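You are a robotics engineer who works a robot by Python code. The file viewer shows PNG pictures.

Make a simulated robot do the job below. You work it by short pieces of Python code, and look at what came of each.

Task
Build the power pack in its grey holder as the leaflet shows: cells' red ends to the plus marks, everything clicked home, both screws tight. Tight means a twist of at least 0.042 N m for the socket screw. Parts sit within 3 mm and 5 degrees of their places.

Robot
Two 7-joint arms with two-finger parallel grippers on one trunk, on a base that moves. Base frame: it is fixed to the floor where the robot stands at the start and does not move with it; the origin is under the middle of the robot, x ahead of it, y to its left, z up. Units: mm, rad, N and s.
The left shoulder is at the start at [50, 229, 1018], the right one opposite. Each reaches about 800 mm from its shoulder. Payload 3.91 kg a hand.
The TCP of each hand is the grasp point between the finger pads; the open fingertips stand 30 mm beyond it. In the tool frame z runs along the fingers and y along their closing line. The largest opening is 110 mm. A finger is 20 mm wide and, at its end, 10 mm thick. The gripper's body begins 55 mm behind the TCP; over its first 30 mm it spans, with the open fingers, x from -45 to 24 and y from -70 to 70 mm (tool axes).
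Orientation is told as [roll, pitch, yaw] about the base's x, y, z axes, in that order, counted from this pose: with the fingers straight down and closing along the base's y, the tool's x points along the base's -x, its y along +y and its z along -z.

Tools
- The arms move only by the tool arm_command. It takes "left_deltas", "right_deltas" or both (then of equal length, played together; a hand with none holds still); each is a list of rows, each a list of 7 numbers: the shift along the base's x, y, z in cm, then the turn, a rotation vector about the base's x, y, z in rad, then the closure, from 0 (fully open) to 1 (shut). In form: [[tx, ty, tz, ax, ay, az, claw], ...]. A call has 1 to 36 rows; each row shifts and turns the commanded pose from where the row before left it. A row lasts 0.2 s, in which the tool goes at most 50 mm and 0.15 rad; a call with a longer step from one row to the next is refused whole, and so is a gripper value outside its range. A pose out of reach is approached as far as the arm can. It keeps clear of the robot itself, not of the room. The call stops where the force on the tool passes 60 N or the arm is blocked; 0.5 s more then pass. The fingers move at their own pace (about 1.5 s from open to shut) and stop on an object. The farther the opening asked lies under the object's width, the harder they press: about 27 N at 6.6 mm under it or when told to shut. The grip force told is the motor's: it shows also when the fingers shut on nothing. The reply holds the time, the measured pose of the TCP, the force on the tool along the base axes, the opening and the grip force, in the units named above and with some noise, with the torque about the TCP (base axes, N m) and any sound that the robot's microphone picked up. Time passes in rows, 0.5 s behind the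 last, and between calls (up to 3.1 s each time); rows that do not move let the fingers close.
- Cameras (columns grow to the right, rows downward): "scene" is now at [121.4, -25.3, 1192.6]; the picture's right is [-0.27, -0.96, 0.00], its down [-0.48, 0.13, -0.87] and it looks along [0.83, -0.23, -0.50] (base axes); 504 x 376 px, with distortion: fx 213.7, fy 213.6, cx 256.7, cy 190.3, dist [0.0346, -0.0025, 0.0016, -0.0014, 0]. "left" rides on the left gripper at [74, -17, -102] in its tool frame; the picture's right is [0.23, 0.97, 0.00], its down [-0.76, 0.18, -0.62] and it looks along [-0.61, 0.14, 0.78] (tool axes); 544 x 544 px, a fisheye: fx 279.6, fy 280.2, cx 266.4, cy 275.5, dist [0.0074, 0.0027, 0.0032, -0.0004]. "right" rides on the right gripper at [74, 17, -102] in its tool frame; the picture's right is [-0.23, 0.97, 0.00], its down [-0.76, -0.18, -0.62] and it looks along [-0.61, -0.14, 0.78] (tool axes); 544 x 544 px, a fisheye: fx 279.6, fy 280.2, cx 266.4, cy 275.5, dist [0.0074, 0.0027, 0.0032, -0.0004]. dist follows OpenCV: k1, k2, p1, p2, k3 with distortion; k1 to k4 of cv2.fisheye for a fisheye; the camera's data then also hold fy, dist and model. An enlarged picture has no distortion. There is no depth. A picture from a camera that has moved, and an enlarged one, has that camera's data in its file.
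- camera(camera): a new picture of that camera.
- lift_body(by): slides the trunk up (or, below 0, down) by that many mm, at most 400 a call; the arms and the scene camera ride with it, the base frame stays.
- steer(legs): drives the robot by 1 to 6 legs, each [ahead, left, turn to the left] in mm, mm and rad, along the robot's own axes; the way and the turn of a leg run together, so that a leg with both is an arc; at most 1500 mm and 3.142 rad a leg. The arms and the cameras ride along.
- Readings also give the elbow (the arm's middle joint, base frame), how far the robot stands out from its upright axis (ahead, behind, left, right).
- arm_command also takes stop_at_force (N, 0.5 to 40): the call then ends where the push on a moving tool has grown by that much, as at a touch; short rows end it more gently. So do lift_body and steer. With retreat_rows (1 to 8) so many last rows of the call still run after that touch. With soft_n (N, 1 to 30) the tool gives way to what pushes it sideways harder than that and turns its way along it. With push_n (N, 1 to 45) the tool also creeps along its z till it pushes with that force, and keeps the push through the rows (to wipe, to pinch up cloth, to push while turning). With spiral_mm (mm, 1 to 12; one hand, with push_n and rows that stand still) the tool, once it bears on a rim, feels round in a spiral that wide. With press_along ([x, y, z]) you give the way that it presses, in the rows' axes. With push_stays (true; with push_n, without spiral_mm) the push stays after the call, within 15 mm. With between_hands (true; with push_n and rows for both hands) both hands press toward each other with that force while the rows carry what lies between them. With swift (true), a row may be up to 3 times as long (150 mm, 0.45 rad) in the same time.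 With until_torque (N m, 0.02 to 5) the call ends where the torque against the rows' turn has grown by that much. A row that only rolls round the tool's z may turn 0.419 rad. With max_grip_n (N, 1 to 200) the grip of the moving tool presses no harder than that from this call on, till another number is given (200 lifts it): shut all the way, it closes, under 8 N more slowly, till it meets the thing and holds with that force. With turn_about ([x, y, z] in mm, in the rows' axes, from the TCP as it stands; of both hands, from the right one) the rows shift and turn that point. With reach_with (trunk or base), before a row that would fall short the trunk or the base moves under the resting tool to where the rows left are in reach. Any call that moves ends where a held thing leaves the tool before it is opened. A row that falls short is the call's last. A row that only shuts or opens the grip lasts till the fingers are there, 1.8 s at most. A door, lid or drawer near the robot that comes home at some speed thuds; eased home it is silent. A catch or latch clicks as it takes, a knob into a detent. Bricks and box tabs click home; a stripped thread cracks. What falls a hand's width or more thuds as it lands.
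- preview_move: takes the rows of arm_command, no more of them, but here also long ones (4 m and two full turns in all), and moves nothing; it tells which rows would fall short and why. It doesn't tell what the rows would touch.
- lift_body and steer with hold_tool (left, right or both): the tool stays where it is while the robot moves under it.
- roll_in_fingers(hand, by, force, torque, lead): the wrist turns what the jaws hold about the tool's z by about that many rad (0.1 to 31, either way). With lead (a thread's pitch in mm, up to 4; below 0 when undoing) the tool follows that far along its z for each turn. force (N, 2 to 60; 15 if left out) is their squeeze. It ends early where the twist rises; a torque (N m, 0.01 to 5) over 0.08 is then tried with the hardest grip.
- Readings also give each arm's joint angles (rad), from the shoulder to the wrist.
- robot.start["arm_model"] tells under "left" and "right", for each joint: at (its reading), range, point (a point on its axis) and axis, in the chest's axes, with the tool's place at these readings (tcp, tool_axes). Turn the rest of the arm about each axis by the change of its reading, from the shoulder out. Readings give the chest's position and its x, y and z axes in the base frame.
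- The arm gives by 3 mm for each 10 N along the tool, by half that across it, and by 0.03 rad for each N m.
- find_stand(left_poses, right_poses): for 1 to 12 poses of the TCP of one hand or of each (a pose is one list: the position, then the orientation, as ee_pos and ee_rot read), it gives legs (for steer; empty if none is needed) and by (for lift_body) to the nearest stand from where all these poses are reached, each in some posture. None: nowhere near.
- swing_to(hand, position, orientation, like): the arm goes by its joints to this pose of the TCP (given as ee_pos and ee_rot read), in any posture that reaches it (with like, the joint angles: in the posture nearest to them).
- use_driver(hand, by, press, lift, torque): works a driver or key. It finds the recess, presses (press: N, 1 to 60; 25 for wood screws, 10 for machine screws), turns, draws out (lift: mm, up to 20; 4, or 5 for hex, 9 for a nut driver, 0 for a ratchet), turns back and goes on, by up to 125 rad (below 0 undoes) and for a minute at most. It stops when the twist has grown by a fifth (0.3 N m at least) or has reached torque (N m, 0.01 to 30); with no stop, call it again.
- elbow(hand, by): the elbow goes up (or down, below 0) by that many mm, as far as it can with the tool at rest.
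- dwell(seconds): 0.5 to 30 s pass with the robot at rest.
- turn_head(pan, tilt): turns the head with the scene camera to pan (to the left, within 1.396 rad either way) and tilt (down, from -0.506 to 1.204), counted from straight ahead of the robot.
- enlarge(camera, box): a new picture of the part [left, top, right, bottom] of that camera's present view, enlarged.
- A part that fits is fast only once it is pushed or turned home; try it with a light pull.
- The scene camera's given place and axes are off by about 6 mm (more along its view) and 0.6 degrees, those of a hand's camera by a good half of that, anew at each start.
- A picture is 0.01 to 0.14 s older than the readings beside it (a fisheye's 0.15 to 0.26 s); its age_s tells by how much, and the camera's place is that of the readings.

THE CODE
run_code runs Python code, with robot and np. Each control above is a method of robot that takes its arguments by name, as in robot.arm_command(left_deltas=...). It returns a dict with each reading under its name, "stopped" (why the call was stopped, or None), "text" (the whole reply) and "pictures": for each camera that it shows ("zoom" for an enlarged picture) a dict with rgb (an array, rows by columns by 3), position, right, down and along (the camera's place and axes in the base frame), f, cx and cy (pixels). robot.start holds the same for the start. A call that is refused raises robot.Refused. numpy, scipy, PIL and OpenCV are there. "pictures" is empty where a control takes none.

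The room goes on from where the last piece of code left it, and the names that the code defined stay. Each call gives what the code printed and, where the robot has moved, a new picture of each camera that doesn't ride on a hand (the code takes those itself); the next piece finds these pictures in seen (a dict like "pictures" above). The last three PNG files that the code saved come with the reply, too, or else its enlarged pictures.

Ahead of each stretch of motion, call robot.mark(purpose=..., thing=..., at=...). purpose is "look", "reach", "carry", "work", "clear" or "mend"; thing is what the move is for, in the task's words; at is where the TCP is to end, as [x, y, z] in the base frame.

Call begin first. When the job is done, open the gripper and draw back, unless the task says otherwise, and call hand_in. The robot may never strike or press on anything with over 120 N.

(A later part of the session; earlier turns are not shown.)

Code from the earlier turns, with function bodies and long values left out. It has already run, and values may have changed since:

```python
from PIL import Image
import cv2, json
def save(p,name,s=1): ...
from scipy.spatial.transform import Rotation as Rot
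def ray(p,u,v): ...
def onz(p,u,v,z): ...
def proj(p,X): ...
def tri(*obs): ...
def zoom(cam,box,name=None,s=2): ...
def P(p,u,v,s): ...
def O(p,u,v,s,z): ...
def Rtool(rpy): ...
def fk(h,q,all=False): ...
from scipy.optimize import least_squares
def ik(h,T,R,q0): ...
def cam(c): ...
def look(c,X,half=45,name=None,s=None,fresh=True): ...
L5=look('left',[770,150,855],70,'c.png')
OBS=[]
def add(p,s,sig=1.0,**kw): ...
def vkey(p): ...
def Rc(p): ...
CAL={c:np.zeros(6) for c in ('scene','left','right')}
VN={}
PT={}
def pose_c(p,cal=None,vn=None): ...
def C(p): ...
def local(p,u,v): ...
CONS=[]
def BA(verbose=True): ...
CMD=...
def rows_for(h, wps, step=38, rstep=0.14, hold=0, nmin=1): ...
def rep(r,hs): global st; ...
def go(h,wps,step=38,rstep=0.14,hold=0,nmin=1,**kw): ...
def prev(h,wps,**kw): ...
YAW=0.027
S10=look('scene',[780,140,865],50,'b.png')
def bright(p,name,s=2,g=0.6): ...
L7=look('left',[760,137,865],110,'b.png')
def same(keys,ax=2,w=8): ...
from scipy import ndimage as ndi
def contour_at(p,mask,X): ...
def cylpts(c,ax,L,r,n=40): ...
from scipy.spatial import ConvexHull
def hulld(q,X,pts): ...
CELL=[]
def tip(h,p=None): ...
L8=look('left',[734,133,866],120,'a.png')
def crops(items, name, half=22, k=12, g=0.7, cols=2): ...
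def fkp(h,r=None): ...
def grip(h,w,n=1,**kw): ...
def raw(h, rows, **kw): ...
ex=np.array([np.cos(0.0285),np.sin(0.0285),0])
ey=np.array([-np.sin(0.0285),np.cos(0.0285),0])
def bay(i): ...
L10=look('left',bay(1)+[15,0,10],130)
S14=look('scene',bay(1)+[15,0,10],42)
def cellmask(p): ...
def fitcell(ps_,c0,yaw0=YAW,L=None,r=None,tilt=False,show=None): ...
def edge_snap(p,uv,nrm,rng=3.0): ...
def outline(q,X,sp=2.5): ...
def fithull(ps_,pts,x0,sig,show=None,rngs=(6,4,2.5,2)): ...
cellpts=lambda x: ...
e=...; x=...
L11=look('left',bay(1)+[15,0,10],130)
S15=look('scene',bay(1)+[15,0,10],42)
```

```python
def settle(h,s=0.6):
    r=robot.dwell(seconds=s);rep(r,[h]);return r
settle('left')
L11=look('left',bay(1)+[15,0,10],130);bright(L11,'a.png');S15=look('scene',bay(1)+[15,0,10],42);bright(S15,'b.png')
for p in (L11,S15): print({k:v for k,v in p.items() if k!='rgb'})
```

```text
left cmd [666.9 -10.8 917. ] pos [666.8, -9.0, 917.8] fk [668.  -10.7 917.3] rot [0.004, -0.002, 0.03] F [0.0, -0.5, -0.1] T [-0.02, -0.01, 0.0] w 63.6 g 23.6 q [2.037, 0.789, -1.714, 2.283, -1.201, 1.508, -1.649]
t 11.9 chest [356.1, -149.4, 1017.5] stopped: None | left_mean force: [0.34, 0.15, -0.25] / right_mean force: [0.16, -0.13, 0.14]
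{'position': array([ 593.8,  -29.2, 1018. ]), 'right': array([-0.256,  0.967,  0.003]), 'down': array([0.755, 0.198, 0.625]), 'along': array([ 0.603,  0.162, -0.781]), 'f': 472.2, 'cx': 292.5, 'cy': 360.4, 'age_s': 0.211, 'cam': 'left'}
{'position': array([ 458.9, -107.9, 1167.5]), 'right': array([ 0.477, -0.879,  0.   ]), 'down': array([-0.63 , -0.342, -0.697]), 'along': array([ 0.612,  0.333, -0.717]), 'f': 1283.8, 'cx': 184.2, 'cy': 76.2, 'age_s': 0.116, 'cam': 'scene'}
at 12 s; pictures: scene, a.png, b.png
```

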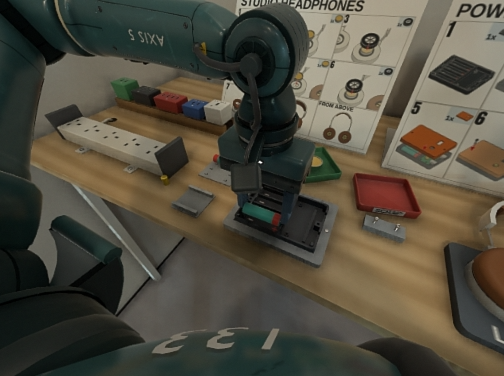

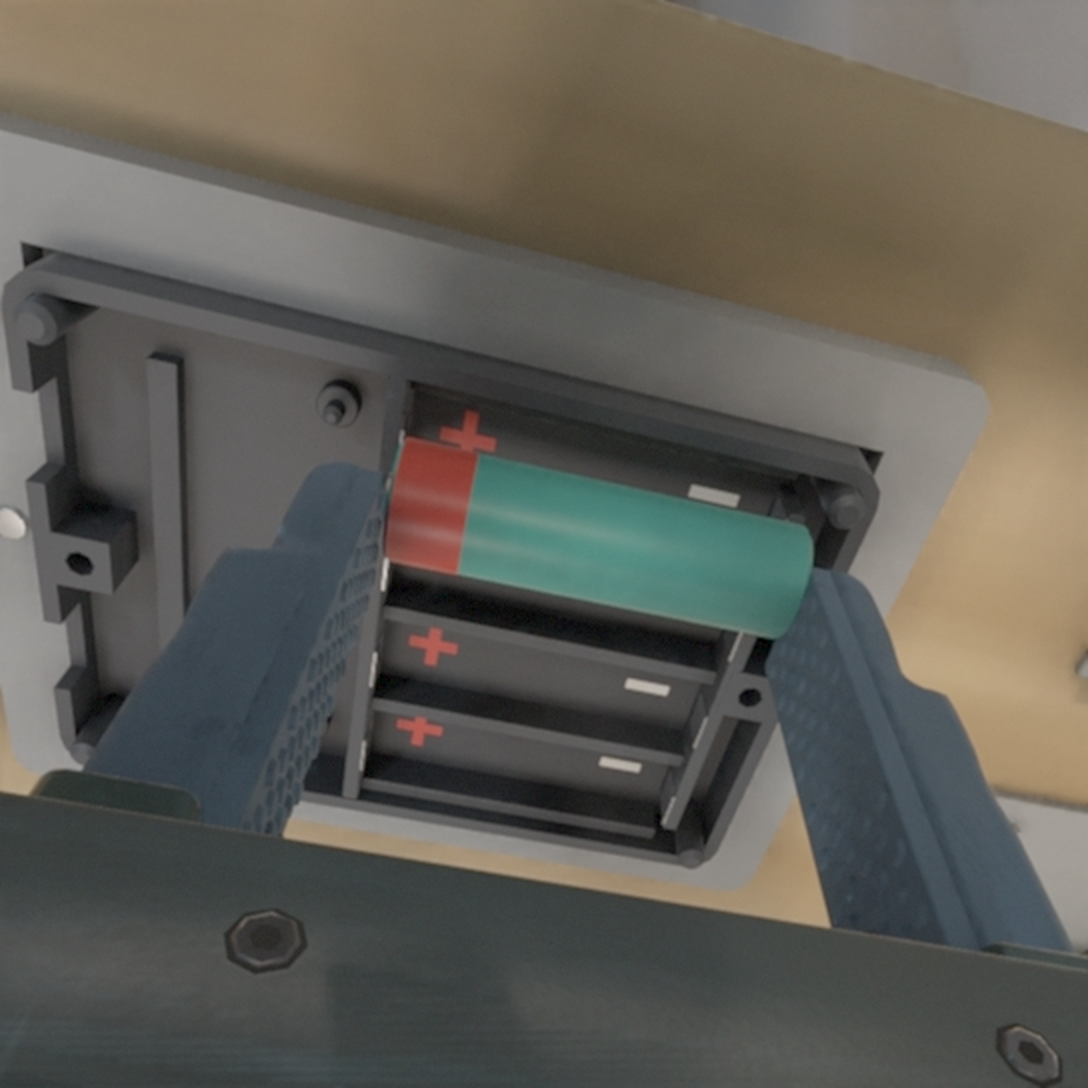

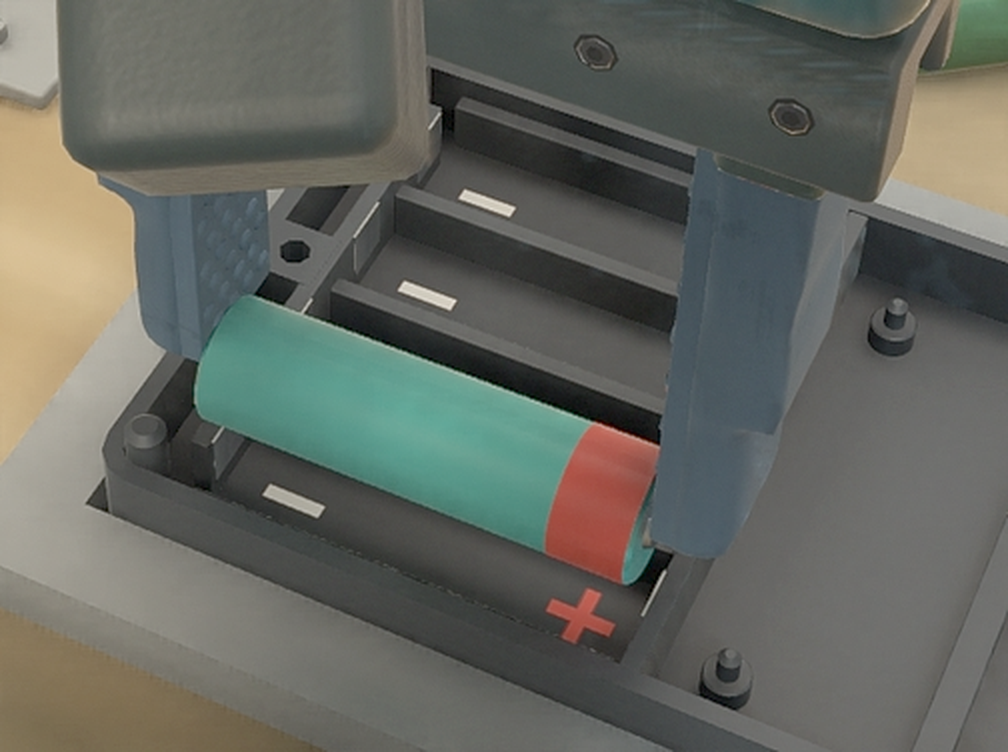

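```python
LOOSE={vkey(L7),vkey(L8),vkey(L10)}
def BA(verbose=False):
    views={};names=[]
    for p,k,u,v,s in OBS:
        views.setdefault(vkey(p),p)
        if k not in names: names.append(k)
    vk=list(views);cs=list(CAL);ok=[vkey(o[0]) for o in OBS]
    names=[k for k in names if len({ok[i] for i,o in enumerate(OBS) if o[1]==k})>1]
    ob=[o for o in OBS if o[1] in names]
    for k in names:
        if k not in PT: PT[k]=tri(*[(C(o[0]),o[2],o[3]) for o in ob if o[1]==k])[0]
    D=np.array([local(o[0],o[2],o[3]) for o in ob]);vi=np.array([vk.index(vkey(o[0])) for o in ob]);ni=np.array([names.index(o[1]) for o in ob])
    W=np.array([o[0]['f']/(0.6*o[4])/(D[i,2] if 'model' not in o[0] else 1) for i,o in enumerate(ob)])
    RV=np.array([Rc(views[k]) for k in vk]);OV=np.array([views[k]['position'] for k in vk]);ci=np.array([cs.index(k[0]) for k in vk])
    sc=np.array([[6,6,9,.0105,.0105,.0105],[3.5,3.5,5,.006,.006,.006],[3.5,3.5,5,.006,.006,.006]])
    sv=np.array([[3,3,3,.004,.004,.004] if k in LOOSE else [.6,.6,.6,.0015,.0015,.0015] for k in vk])
    nv=len(vk)
    def f(x):
        cal=x[:18].reshape(3,6);vn=x[18:18+6*nv].reshape(nv,6);X=x[18+6*nv:].reshape(-1,3)
        d=(cal*sc)[ci]+vn*sv;o=OV+np.einsum('nij,nj->ni',RV,d[:,:3]);R=RV@Rot.from_rotvec(d[:,3:]).as_matrix()
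        c=np.einsum('nji,nj->ni',R[vi],X[ni]-o[vi]);c/=np.linalg.norm(c,axis=1)[:,None]
        Xd=dict(zip(names,X));ex_=[np.ravel(g(Xd)) for g in CONS]
        return np.concatenate([((c-D)*W[:,None]).ravel(),x[:18+6*nv]]+ex_)
    x0=np.concatenate([(np.array([CAL[c] for c in cs])/sc).ravel(),(np.array([VN.get(k,np.zeros(6)) for k in vk])/sv).ravel(),np.array([PT[k] for k in names]).ravel()])
    s=least_squares(f,x0,loss='soft_l1',f_scale=2.5,max_nfev=40);x=s.x
    for i,c in enumerate(cs): CAL[c]=x[6*i:6*i+6]*sc[i]
    for i,k in enumerate(vk): VN[k]=x[18+6*i:24+6*i]*sv[i]
    for i,k in enumerate(names): PT[k]=x[18+6*nv+3*i:][:3].copy()
    e=np.linalg.norm(s.fun[:3*len(ob)].reshape(-1,3),axis=1)
    print('mean',e.mean().round(2),'worst',[(ob[i][1],ob[i][0]['cam'],int(vi[i]),float(e[i].round(1))) for i in np.argsort(-e)[:4]])
    for c in cs: print(c,CAL[c][:3].round(2),np.degrees(CAL[c][3:]).round(2))
    if verbose:
        for i,k in enumerate(vk): print(i,k[0],np.array(k[1:4]),(RV[i]@VN[k][:3]).round(2),np.degrees(VN[k][3:]).round(2))
OBS[:]=[o for o in OBS if o[1][0]!='f']
add(L11,2,p1=(468,438.5),p3=(433,646),p4=(419.5,728),m1=(714,495),m3=(647.5,687.5),m4=(620,765),holeL=(750.5,697.5),holeR=(79.5,563),rivR=(10,523),pinN=(333,416),postNR=(33,326),postNL=(845.5,511),postFL=(692,857.5))
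add(S15,2,p1=(580.5,615.5),m1=(293.5,501),m3=(427,295.5),m4=(487,203),holeL=(294.5,251),pinN=(729,655),pinF=(897,304),postNL=(145,426))
BA(True)
print(tip('left',L11),fkp('left')-tip('left',L11))
print(fithull([L11,S15],cellpts,[662.5,-11.3,884.5,.03,63.1,9.2,0],[3,3,3,.1,1,.5,.03],show='a.png'))
print(fithull([L11],cellpts,[662.5,-11.3,884.5,.03,63.2,9.2,0],[3,3,3,.1,.01,.5,.03]),bay(1))
print(tri(P(C(L11),385,474,2),P(C(S15),654,546,2)))
for k in 'cp1a cp1b cm1a cm1b holeL holeR postNL'.split():print(k,PT[k])
```

```text
mean 0.7 worst [('rivL', 'left', 5, 3.2), ('pinN', 'left', 0, 2.8), ('e1', 'scene', 4, 2.6), ('e1', 'scene', 6, 2.0)]
scene [ 4.79  0.82 12.32] [ 0.57 -0.11  0.42]
left [-1.53  1.13  0.26] [ 0.23 -0.06 -0.27]
right [ 0.1   2.61 -0.53] [-0.02 -0.38 -0.38]
0 left [ 753.1  -73.8 1200.1] [-0.29  0.41 -0.16] [ 0.01  0.02 -0.03]
1 right [ 625.1 -364.  1195.4] [ 0.05 -0.01  0.05] [-0.   -0.02 -0.02]
2 scene [ 476.1 -173.8 1192.6] [-0.16 -0.13  0.1 ] [-0.01  0.04  0.02]
3 left [ 397.9   76.2 1199.3] [-0.18  0.18  0.03] [-0.03 -0.    0.06]
4 scene [ 121.4  -25.3 1192.6] [ 0.01 -0.02 -0.08] [-0.05 -0.   -0.04]
5 left [ 660.   117.6 1052.7] [ 1.43 -0.46  0.99] [ 0.04 -0.02 -0.04]
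6 scene [ 458.8 -107.9 1167.6] [ 0.25  0.04 -0.17] [ 0.01 -0.03  0.01]
7 left [660.  116.4 996.7] [ 3.04 -0.24 -1.44] [-0.03  0.02 -0.07]
8 scene [ 458.8 -107.9 1167.7] [0.01 0.11 0.06] [0.   0.01 0.  ]
9 left [ 593.7  -29.3 1017.6] [ 0.71 -0.72  2.67] [0.03 0.05 0.02]
10 scene [ 458.9 -107.9 1167.5] [-0.08  0.01  0.03] [ 0.03 -0.01  0.  ]
11 left [ 593.8  -29.2 1018. ] [ 0.33 -0.58  0.05] [ 0.03 -0.03 -0.03]
12 scene [ 458.9 -107.9 1167.5] [-0.12  0.02 -0.01] [ 0.03 -0.01  0.01]
[666.794 -11.751 888.958] [ 1.229  1.076 28.389]
(array([663.021, -11.161, 884.275,   0.028,  63.199,   9.317,  -0.008]), 0.18)
(array([663.124, -11.12 , 884.09 ,   0.03 ,  63.2  ,   9.389,  -0.005]), 0.11) [662.301 -11.957 866.959]
(array([660.4, -45. , 884.1]), [0.11, 0.11])
cp1a [659.34  -44.872 869.801]
cp1b [667.438 -44.693 869.533]
cm1a [657.231  21.014 869.892]
cm1b [665.472  21.24  869.776]
holeL [694.566  28.672 870.466]
holeR [697.899 -96.386 870.429]
postNL [651.955  28.5   874.911]
at 12 s; pictures: a.png
```

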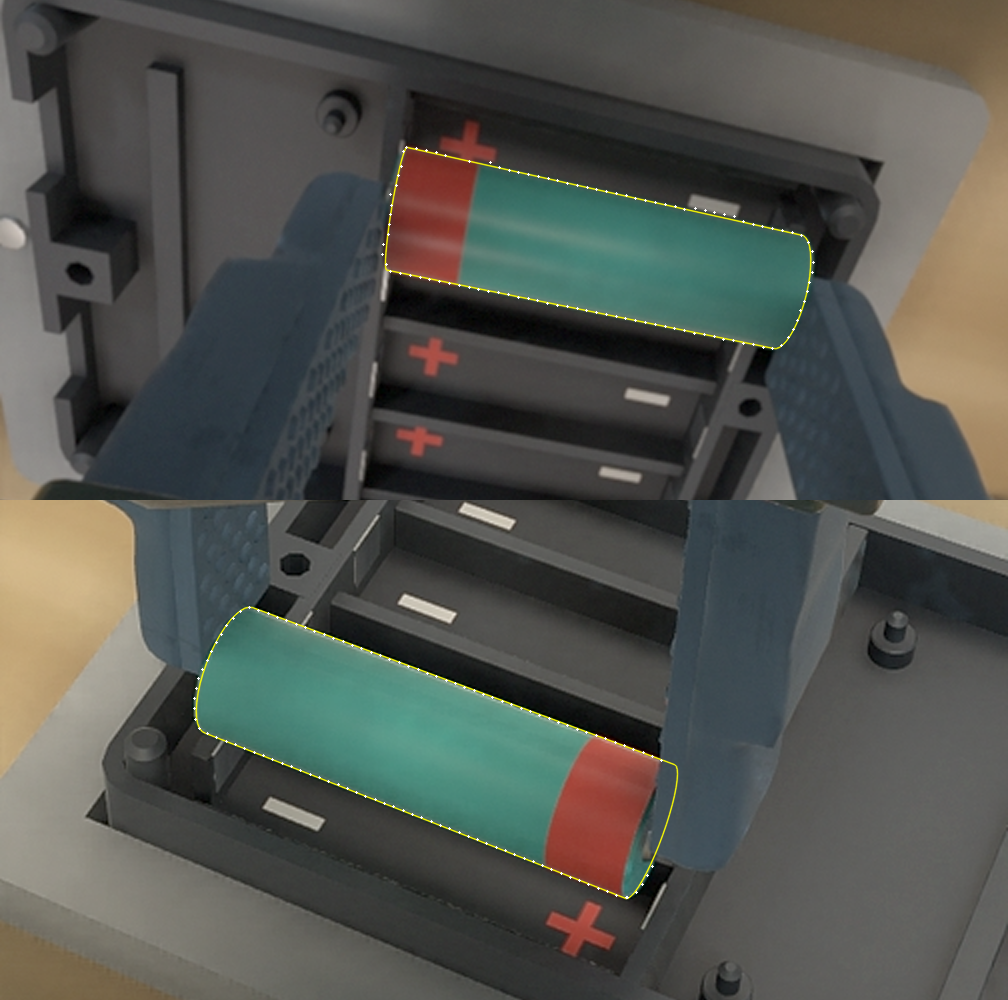

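```python
robot.mark(purpose='work',thing='cell 1',at=(CMD['left']['p']+[-.7,-.2,-18]).tolist())
r=raw('left',[[-.7,-.2,-2,55],[0,0,-3,55],[0,0,-3,55],[0,0,-3,55]]+[[0,0,-1.5,55]]*2+[[0,0,-1,55]]*8,stop_at_force=14)
settle('left')
L12=look('left',bay(1)+[15,0,0],130);bright(L12,'a.png');S16=look('scene',bay(1)+[15,0,10],42);bright(S16,'b.png')
```

```text
left cmd [666.2 -11.  895. ] pos [667.8, -10.6, 899.2] fk [667.4 -11.4 899.6] rot [-0.001, -0.002, 0.032] F [-1.6, 1.2, 10.7] T [0.0, 0.08, 0.01] w 63.6 g 22.7 q [1.997, 0.789, -1.738, 2.302, -1.257, 1.478, -1.634]
t 14.9 chest [355.5, -149.5, 1017.7] stopped: None | left joints allow a turn about the tool's z of: [1.396, -5.061] / heard: snap
left cmd [666.2 -11.  895. ] pos [667.8, -10.6, 899.2] fk [667.5 -11.5 899.7] rot [0.0, -0.001, 0.031] F [-0.8, 2.3, 10.3] T [-0.03, 0.03, -0.05] w 63.6 g 22.9 q [1.997, 0.789, -1.737, 2.302, -1.257, 1.478, -1.634]
t 15.5 chest [355.6, -149.5, 1017.6] stopped: None | left_mean force: [-1.06, 1.57, 10.4] / right_mean force: [-0.16, 0.22, 0.19]
at 16 s; pictures: scene, a.png, b.png
```

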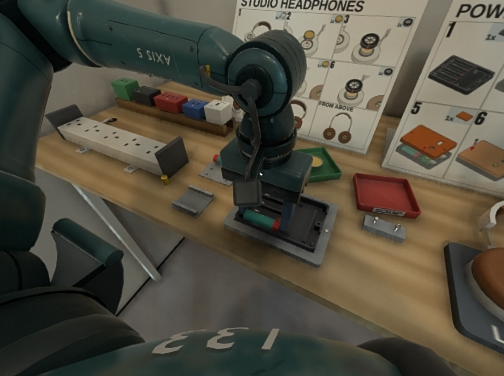

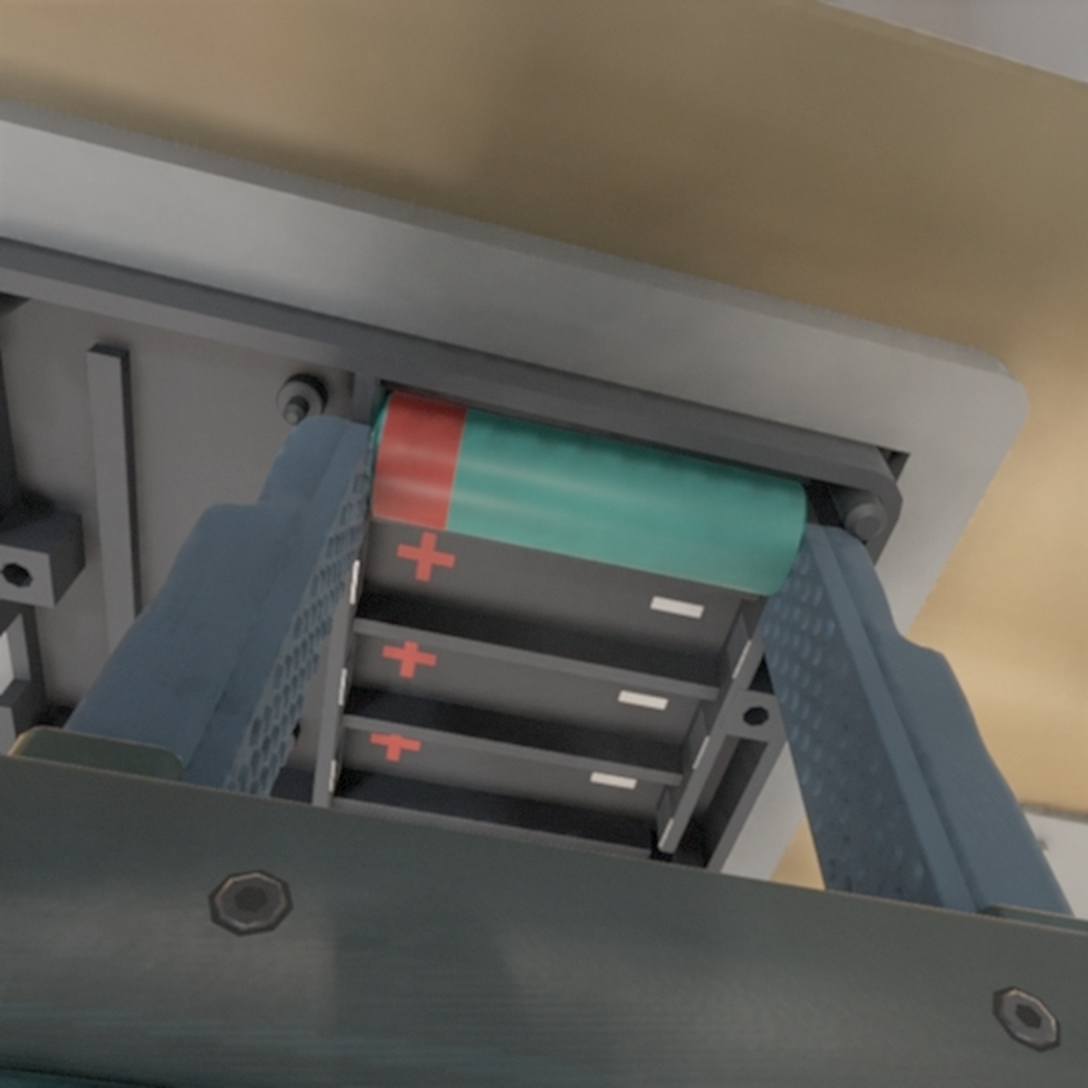

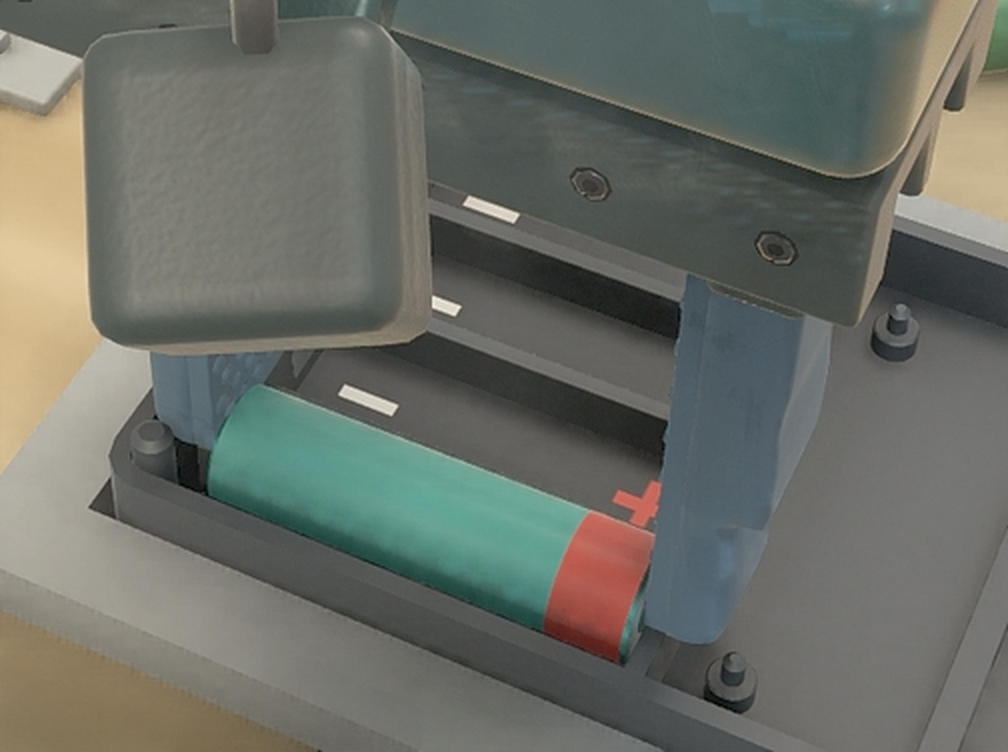

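```python
r=raw('left',[[0.5,-.2,3,55],[0,0,2,55],[0,0,1.3,55],[0,0,0,55],[0,0,0,55],[0,0,0,55]])
```

```text
left cmd [666.7 -11.2 901.3] pos [665.6, -10.0, 901.3] fk [667.8 -11.3 901.3] rot [0.002, 0.001, 0.031] F [-1.3, 0.0, -1.8] T [0.01, 0.0, 0.0] w 63.6 g 23.0 q [2.0, 0.787, -1.733, 2.299, -1.25, 1.485, -1.637]
t 16.8 chest [356.1, -149.4, 1017.5] stopped: None | left_mean force: [-0.52, 0.09, -1.24] / right_mean force: [0.32, 0.33, -0.31] / left joints allow a turn about the tool's z of: [1.396, -5.061]
at 17 s; pictures: scene
```

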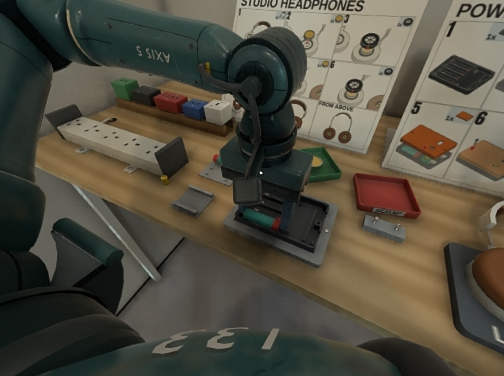

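```python
L13=look('left',bay(1)+[15,0,0],130);bright(L13,'a.png');S17=look('scene',bay(1)+[15,0,10],42);bright(S17,'b.png')
for p in (S15,S16,S17): print([(proj(C(p),PT[k])[0]*2+.5).round(1) for k in ('postNL','pinN','pinF','m2')])
```

```text
[array([145.5, 427.3]), array([729.1, 655.5]), array([896.9, 304.4]), array([362.6, 393.6])]
[array([146.8, 430.9]), array([727.7, 658.1]), array([894.8, 308.9]), array([362.9, 397.5])]
[array([145.6, 431.5]), array([727.4, 659.1]), array([894.8, 309.1]), array([362.1, 398. ])]
at 17 s; pictures: a.png, b.png
```

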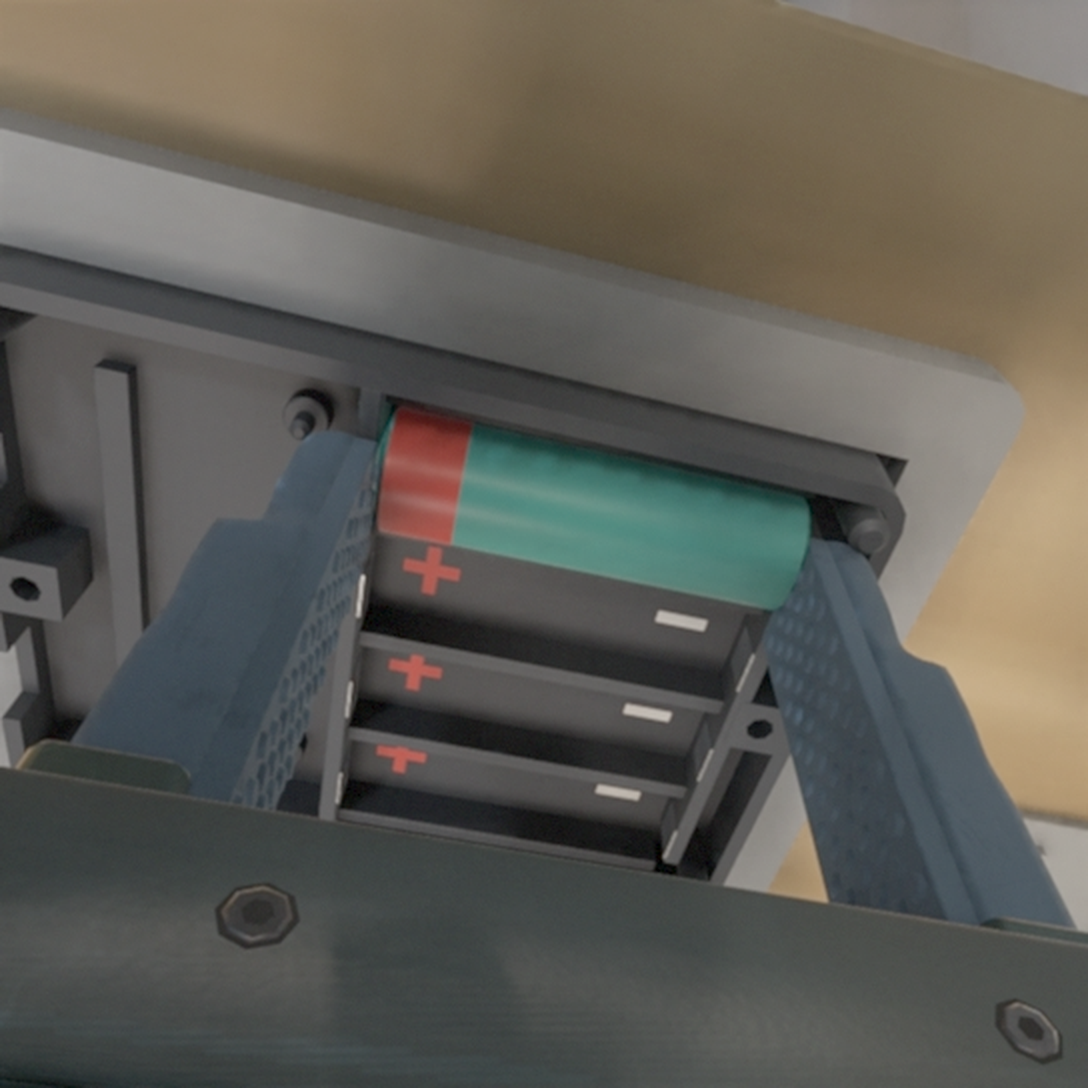

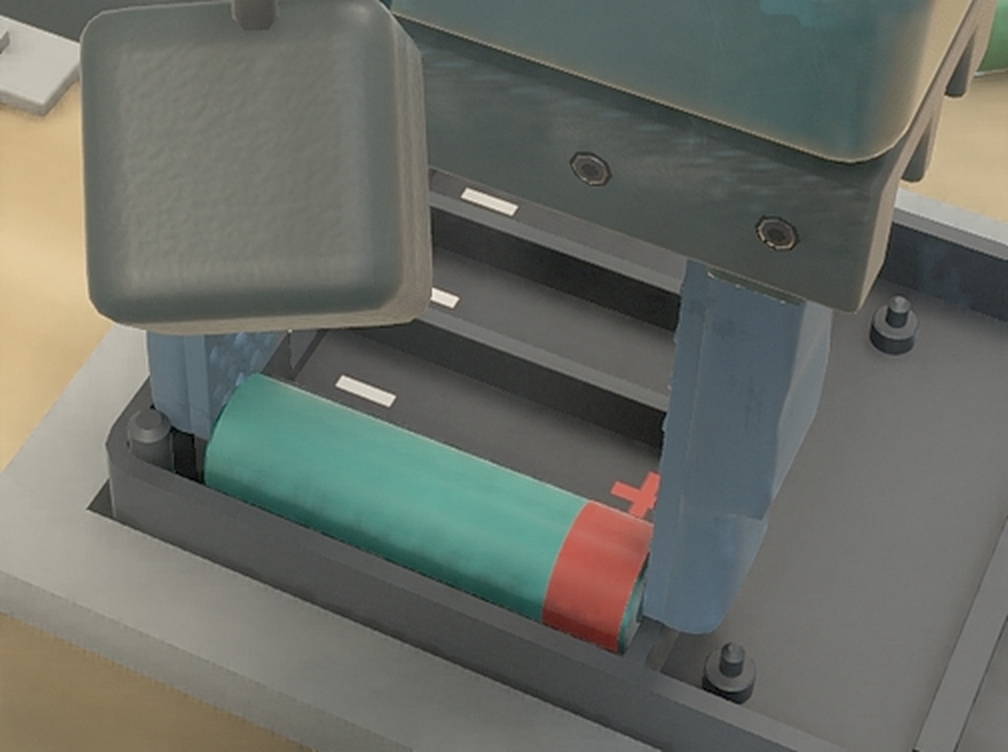

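```python
robot.mark(purpose='clear',thing='cell 1',at=[667,-11,935])
raw('left',[[0,0,-2.2,55],[0,0,0,55],[0,0,0,70]])
c0=CMD['left']['p'].copy();g=np.array([772,134.4,895.7])
robot.mark(purpose='reach',thing='cell 2',at=g.tolist())
go('left',[(c0+[0,0,16],None,70),((c0+g)/2+[0,0,38],None,77),(g+[0,0,20],0.028,77),(g,None,None)],step=28,hold=3)
L14=look('left',[772,133,866],120,'a.png');S18=look('scene',[772,133,868],42,'b.png');print(tip('left',L14))
print(fithull([L14],cellpts,np.r_[CELL[1][:4],63.2,9.25,0],[3,3,3,.1,.01,.2,.002]))
```

```text
left cmd [666.7 -11.2 899.1] pos [666.6, -11.2, 900.3] fk [668.3 -11.4 900.2] rot [0.0, -0.001, 0.031] F [0.0, 0.0, -0.5] T [0.02, -0.01, 0.0] w 70.0 g 0.1 q [1.997, 0.787, -1.735, 2.299, -1.255, 1.482, -1.635]
t 17.7 chest [356.0, -149.4, 1017.6] stopped: None | left_mean force: [-0.37, 0.69, 0.04] / right_mean force: [-0.06, -0.19, 0.39] / left joints allow a turn about the tool's z of: [1.396, -5.061]
left cmd [772.  134.4 895.7] pos [773.4, 133.8, 897.6] fk [773.3 134.1 897.2] rot [0.002, 0.001, 0.031] F [-0.2, 0.5, 0.3] T [0.01, -0.01, -0.03] w 75.7 g 0.0 q [1.948, 1.087, -1.803, 1.944, -1.374, 1.606, -2.269]
t 20.4 chest [356.0, -149.4, 1018.0] stopped: None | left_mean force: [0.22, -0.1, -0.42] / right_mean force: [0.05, 0.39, 0.14] / left joints allow a turn about the tool's z of: [0.698, -5.236]
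[771.128 133.848 868.666]
(array([770.698, 133.54 , 863.852,   0.027,  63.2  ,   9.333,   0.   ]), 0.09)
at 20 s; pictures: scene, a.png, b.png
```

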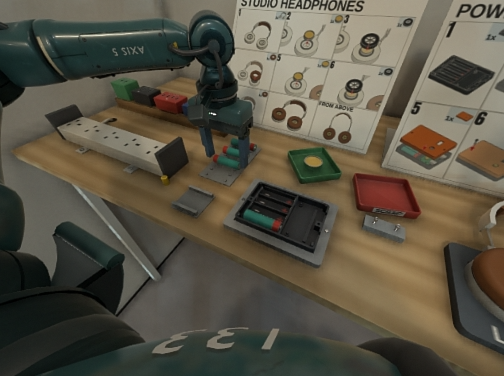

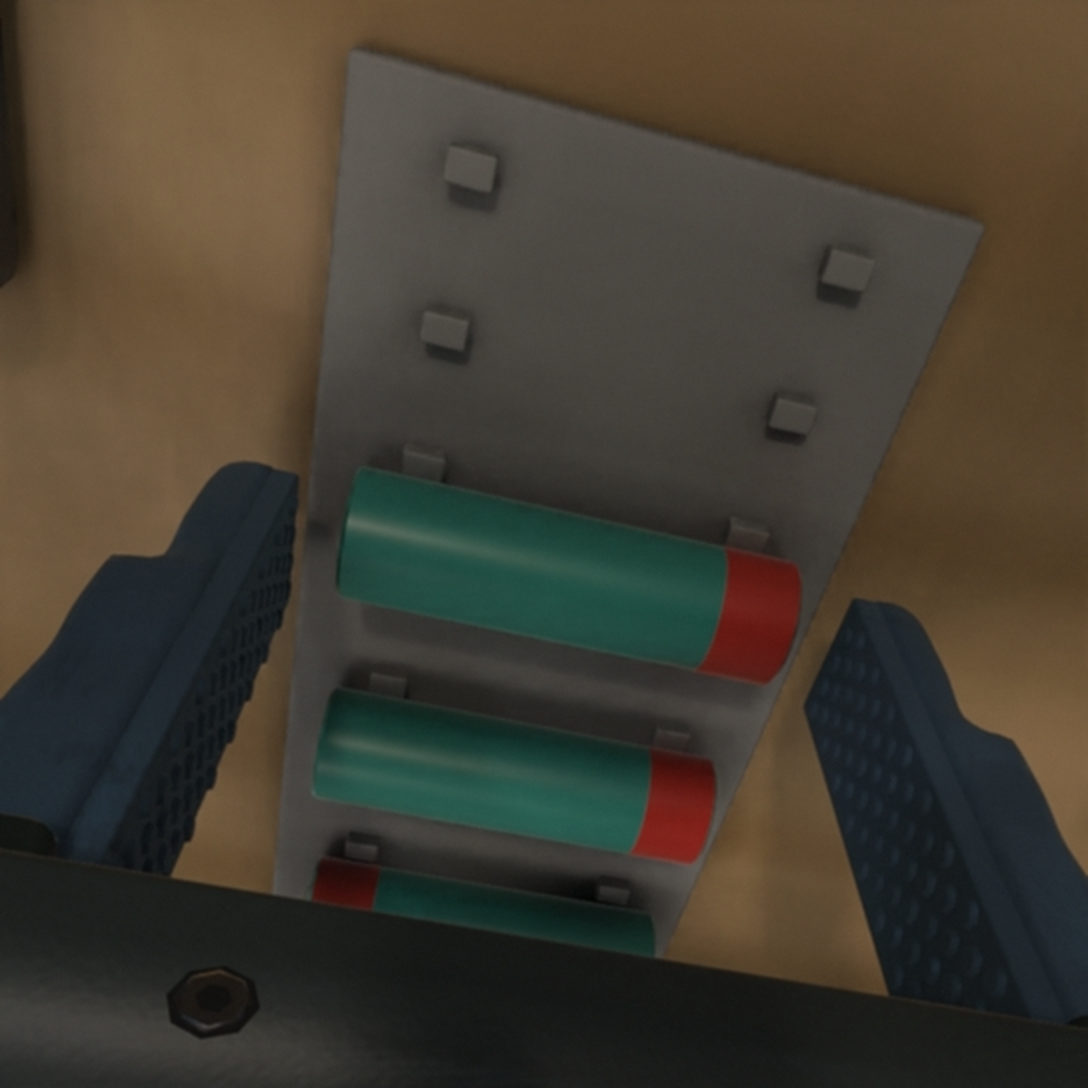

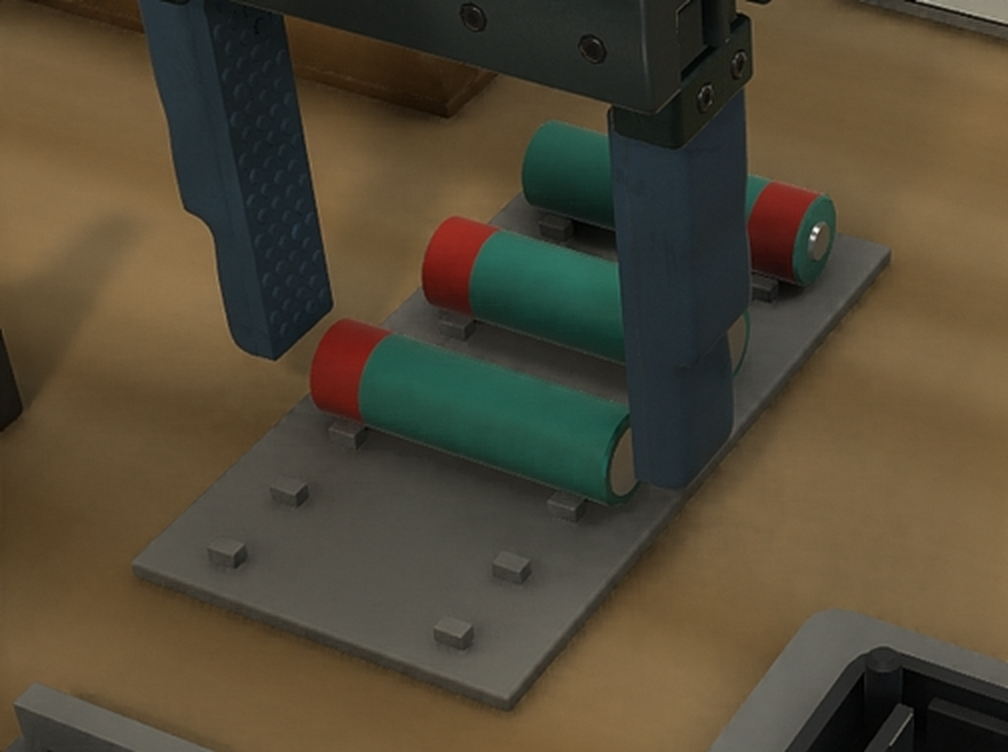

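```python
def rect(p,c,half,step=0.1,e1=None,e2=None,q=None):
    t=np.arange(-half,half+1e-6,step);A,B=np.meshgrid(t,t,indexing='ij');X=c+A[...,None]*(ex if e1 is None else e1)+B[...,None]*(ey if e2 is None else e2)
    uv=proj(q or C(p),X.reshape(-1,3)).reshape(len(t),len(t),2).astype(np.float32)
    return cv2.remap(p['rgb'],uv[...,0],uv[...,1],cv2.INTER_CUBIC).astype(np.float32)
def tmpl(kind):
    t=np.arange(-55,56)*.1;A,B=np.meshgrid(t,t,indexing='ij')
    if kind=='p': T=((abs(A)<1.15)&(abs(B)<4.5))|((abs(B)<1.15)&(abs(A)<4.5));T=T[30:81]
    elif kind=='m': T=((abs(A)<1.25)&(abs(B)<4.5))[30:81]
    elif kind=='h': T=(np.hypot(A,B)>2.1)[22:89,22:89]
    return cv2.GaussianBlur(T.astype(np.float32),(0,0),2)
def detect(p,keys,thr=.85):
    out={}
    for k in keys:
        im=rect(p,PT[k],10);ch=im[...,0]-im[...,1] if k[0]=='p' else im.mean(2)
        T=tmpl(k[0]);m=cv2.matchTemplate(ch,T,cv2.TM_CCOEFF_NORMED);i,j=np.unravel_index(m.argmax(),m.shape)
        a,b=(i+T.shape[0]//2)*.1-10,(j+T.shape[1]//2)*.1-10
        if m.max()>thr and np.hypot(a,b)<5.5: out[k]=tuple(proj(C(p),PT[k]+a*ex+b*ey)[0]*2+.5)
    return out
SK='p1 p2 p3 p4 m1 m2 m3 m4 holeL holeR'.split()
def reg(p,keys=SK,**kw):
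    ob=detect(p,keys);ob.update(kw);ks=list(ob);uv=(np.array([ob[k] for k in ks])-.5)/2;X=np.array([PT[k] for k in ks]);sv=np.array([2,2,2,.003,.003,.003]);k_=vkey(p)
    def f(x):
        VN[k_]=x*sv;return np.r_[((proj(C(p),X)-uv)/.4).ravel(),x]
    s=least_squares(f,np.zeros(6),loss='soft_l1',f_scale=2);VN[k_]=s.x*sv
    print('reg',p['cam'],dict(zip(ks,np.linalg.norm(s.fun[:-6].reshape(-1,2)*.4,axis=1).round(1).tolist())),(Rc(p)@VN[k_][:3]).round(2),(Rc(p)@VN[k_][3:]).round(4))
grip('left',55)
c0=CMD['left']['p'].copy();t=bay(2)+np.array([0,0.5,32.8])
robot.mark(purpose='carry',thing='cell 2',at=t.tolist())
w=[(c0+[0,0,22],None,None),((c0+t)/2+[0,0,48],0.03+np.pi/2,None),(t+[0,0,30],0.03+np.pi,None),(t+[0,0,18],None,None)]
prev('left',w,step=25,hold=3)
go('left',w,step=25,hold=3)
L15=look('left',bay(2)+[0,0,10],130);bright(L15,'a.png');S19=look('scene',bay(2)+[5,0,10],42);bright(S19,'b.png')
reg(L15);reg(S19);print(tip('left',L15),fkp('left')-tip('left',L15))
print(fithull([L15,S19],cellpts,np.r_[tip('left',L15)-[0,0,4.8],.03,63.2,9.25,0],[3,3,3,.1,.3,.5,.03],show='c.png'),bay(2))
```

```text
left cmd [772.  134.4 895.7] pos [773.4, 133.9, 897.8] fk [773.3 134.1 897.2] rot [0.002, 0.001, 0.031] F [0.8, 0.4, 0.3] T [0.02, -0.01, 0.02] w 64.0 g 24.2 q [1.948, 1.087, -1.803, 1.944, -1.374, 1.606, -2.269]
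t 21.2 chest [356.0, -149.4, 1018.0] stopped: None | left_mean force: [-0.07, 0.08, 0.02] / right_mean force: [-0.03, 0.06, -0.11] / left joints allow a turn about the tool's z of: [0.698, -5.236]
35 every row is in reach
left cmd [684.6 -10.8 917.8] pos [685.5, -10.0, 917.2] fk [685.9 -10.  919. ] rot [-0.002, 0.002, -3.113] F [0.7, 0.3, -0.2] T [-0.01, -0.02, -0.03] w 64.0 g 24.3 q [2.276, 0.724, -1.993, 2.22, -1.112, 1.337, 1.363]
t 28.3 chest [355.5, -148.5, 1017.2] stopped: None | left_mean force: [0.31, -0.54, -0.46] / right_mean force: [-0.02, -0.17, 0.07] / left joints allow a turn about the tool's z of: [4.538, -1.92]
reg left {'p3': 0.7, 'p4': 0.6, 'm2': 0.7, 'm3': 0.2, 'm4': 0.1, 'holeL': 0.3, 'holeR': 0.7} [-1.5  -1.88  0.49] [ 0.002  0.    -0.   ]
reg scene {'p2': 0.4, 'm2': 0.3, 'm4': 0.3} [ 0.3   1.14 -0.3 ] [-0.001  0.001  0.001]
[685.803 -11.007 890.168] [ 0.072  1.031 28.812]
(array([685.994, -10.755, 884.767,   0.027,  62.946,   9.254,   0.001]), 0.09) [684.648 -11.316 866.997]
at 28 s; pictures: scene, a.png, b.png, c.png
```

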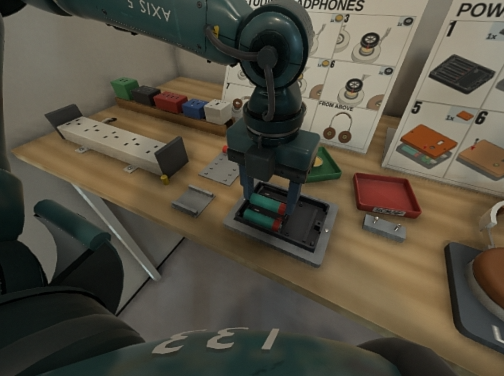

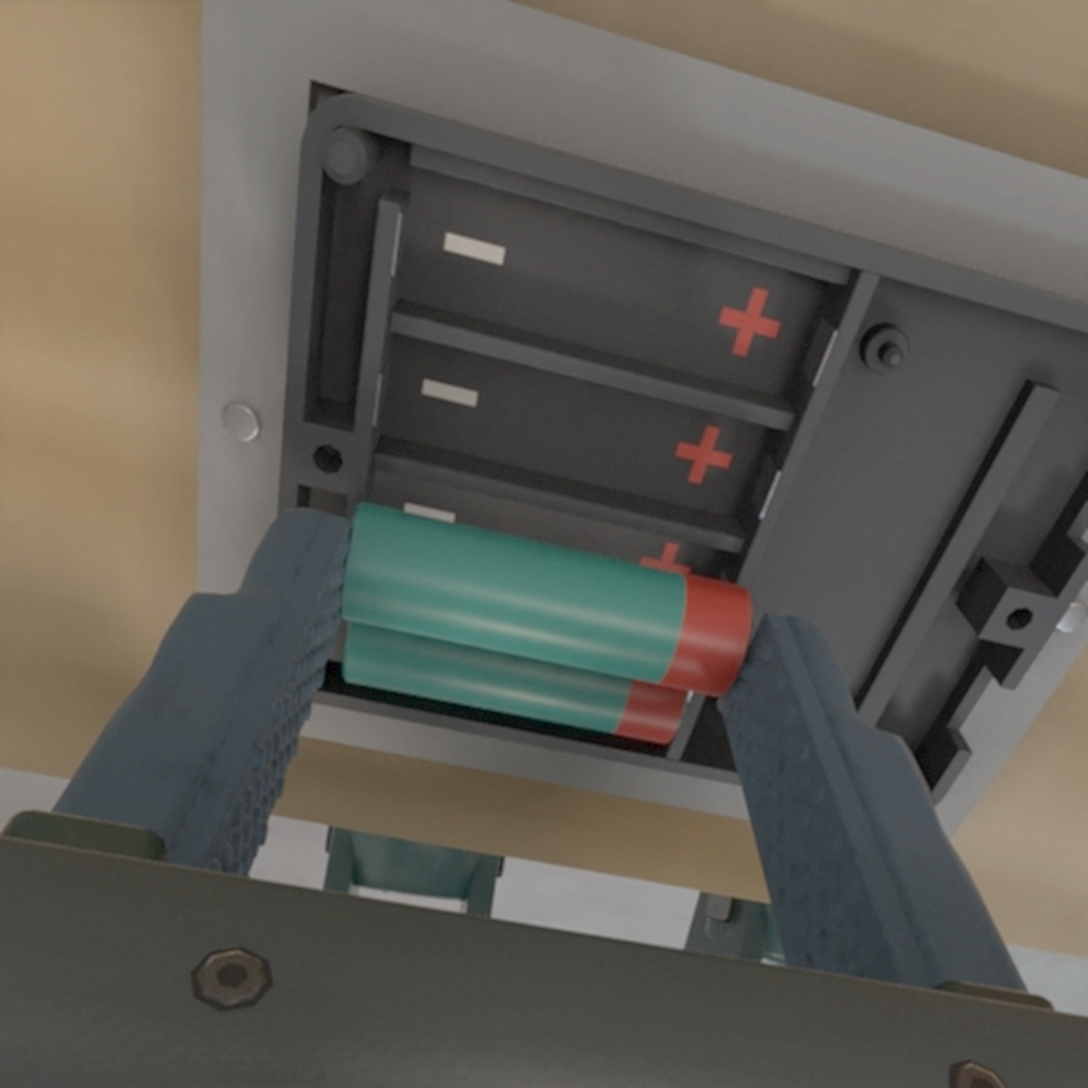

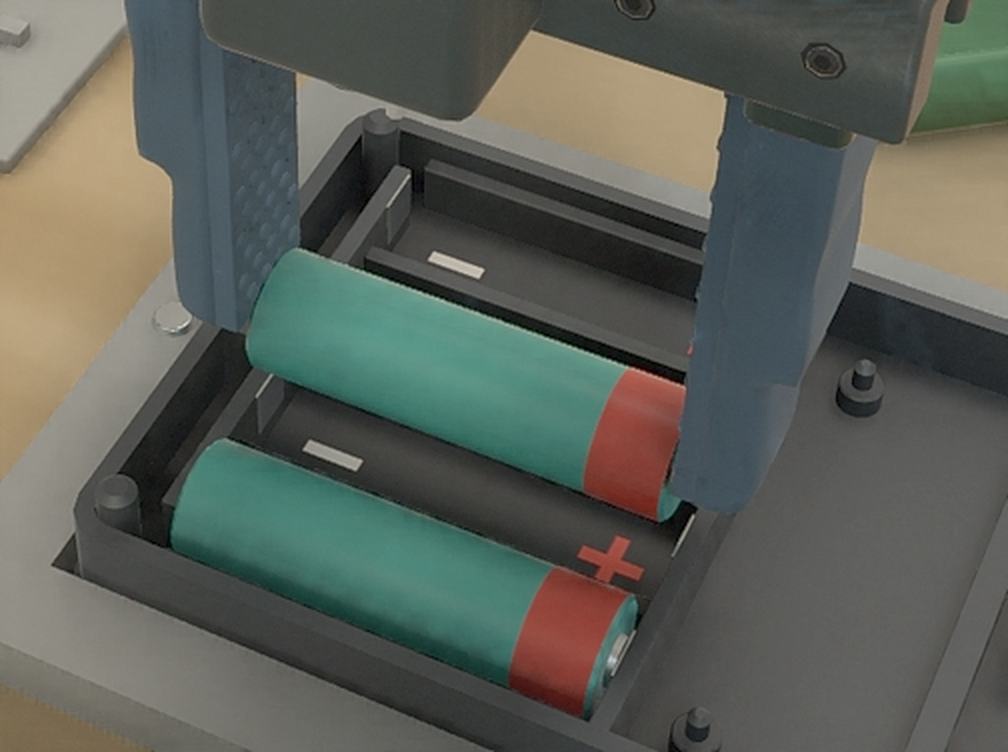

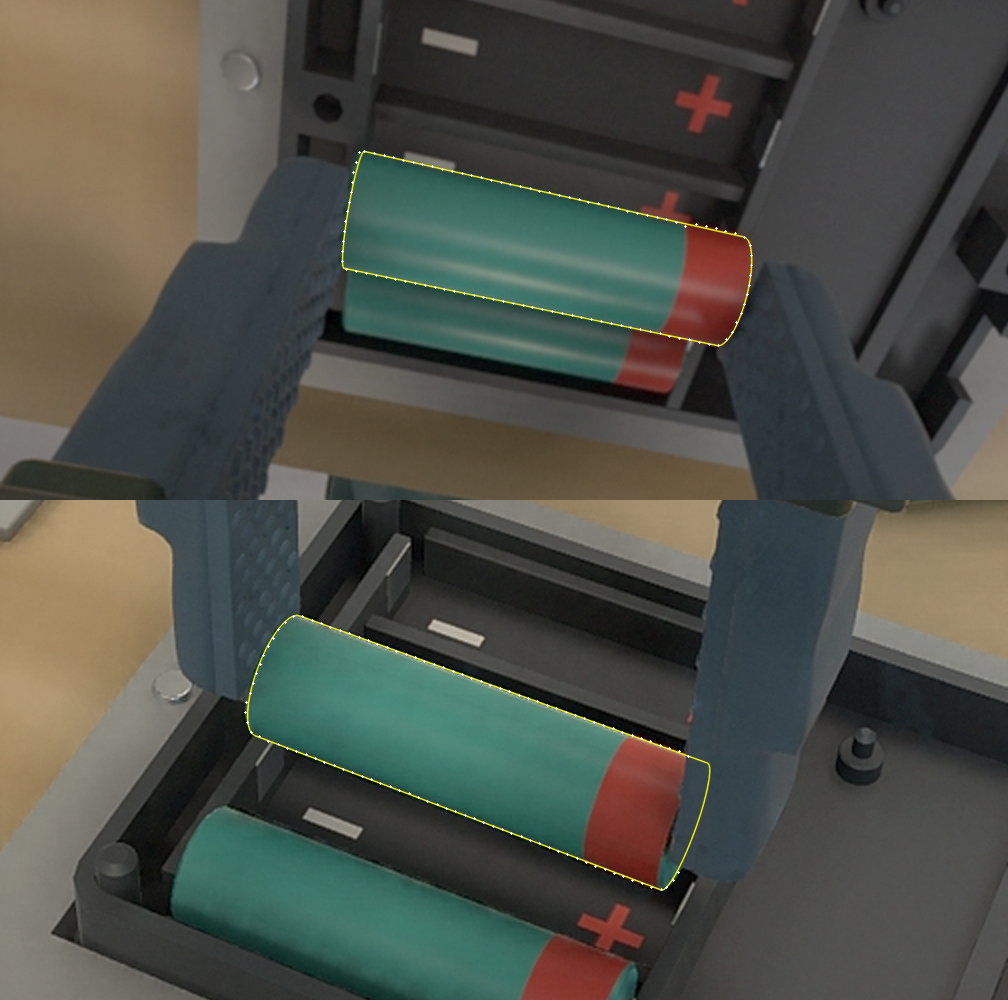

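```python
print('seated 1',fithull([L15,S19],cellpts,np.r_[bay(1)+[0,.5,0],.03,63.0,9.25,0],[3,3,3,.1,.05,.05,.003],rngs=(3,2,2)),bay(1))
print('finger',tri(P(C(L15),720,700,2),P(C(S19),673,495,2)),[O(C(L15),u,v,2,z) for z in(888,890) for u,v in[(350,517),(766,614)]],[O(C(S19),u,v,2,z) for z in(888,890) for u,v in[(238,332),(673,495)]])
def seat(name,d,dz,w=55):
    robot.mark(purpose='work',thing=name,at=(CMD['left']['p']+[d[0],d[1],-dz]).tolist())
    a=(dz-3)/5
    return raw('left',[[d[0],d[1],-a,w]]+[[0,0,-a,w]]*4+[[0,0,-1.1,w]]*7+[[0,0,0,w]]*2,stop_at_force=16)
r=seat('cell 2',[-1.3,-0.05],17.6)
if 'snap' in r['text'] or 'click' in r['text']:
    raw('left',[[0,0,3,55],[0,0,2,55],[0,0,1.3,55],[0,0,0,55],[0,0,0,55],[0,0,0,55]])
S20=look('scene',bay(2)+[5,0,10],42);bright(S20,'b.png')
```

```text
seated 1 (array([662.354, -11.221, 867.722,   0.033,  62.996,   9.13 ,  -0.001]), 0.17) [662.301 -11.957 866.959]
finger (array([677.5, -44. , 888. ]), [0.19, 0.19]) [array([693.8,  21.9, 888. ]), array([695. , -44.8, 888. ]), array([694.8,  21.7, 890. ]), array([695.9, -44. , 890. ])] [array([675.8,  21.8, 888. ]), array([677.7, -44.1, 888. ]), array([674.3,  20.8, 890. ]), array([676.1, -44.6, 890. ])]
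left cmd [683.3 -10.9 895.5] pos [684.1, -11.1, 901.1] fk [683.5 -10.2 899.1] rot [-0.004, 0.004, -3.113] F [-2.0, 4.1, 10.5] T [-0.06, 0.08, -0.02] w 64.0 g 24.5 q [2.239, 0.717, -2.016, 2.243, -1.166, 1.302, 1.389]
t 31.3 chest [354.5, -148.4, 1016.2] stopped: None | left_mean force: [-1.84, 4.15, 10.47] / right_mean force: [0.35, 0.27, -0.09] / left joints allow a turn about the tool's z of: [4.538, -1.92] / heard: snap
left cmd [683.3 -10.9 901.8] pos [682.9, -9.7, 901.2] fk [683.   -9.2 903.2] rot [-0.002, 0.002, -3.113] F [-0.7, -0.5, -0.9] T [0.0, -0.02, -0.02] w 64.0 g 24.1 q [2.243, 0.723, -2.012, 2.243, -1.159, 1.307, 1.386]
t 32.6 chest [354.5, -148.1, 1018.1] stopped: None | left_mean force: [0.12, -0.19, -1.77] / right_mean force: [0.16, -0.01, -0.25] / left joints allow a turn about the tool's z of: [4.538, -1.92]
at 33 s; pictures: scene, b.png
```

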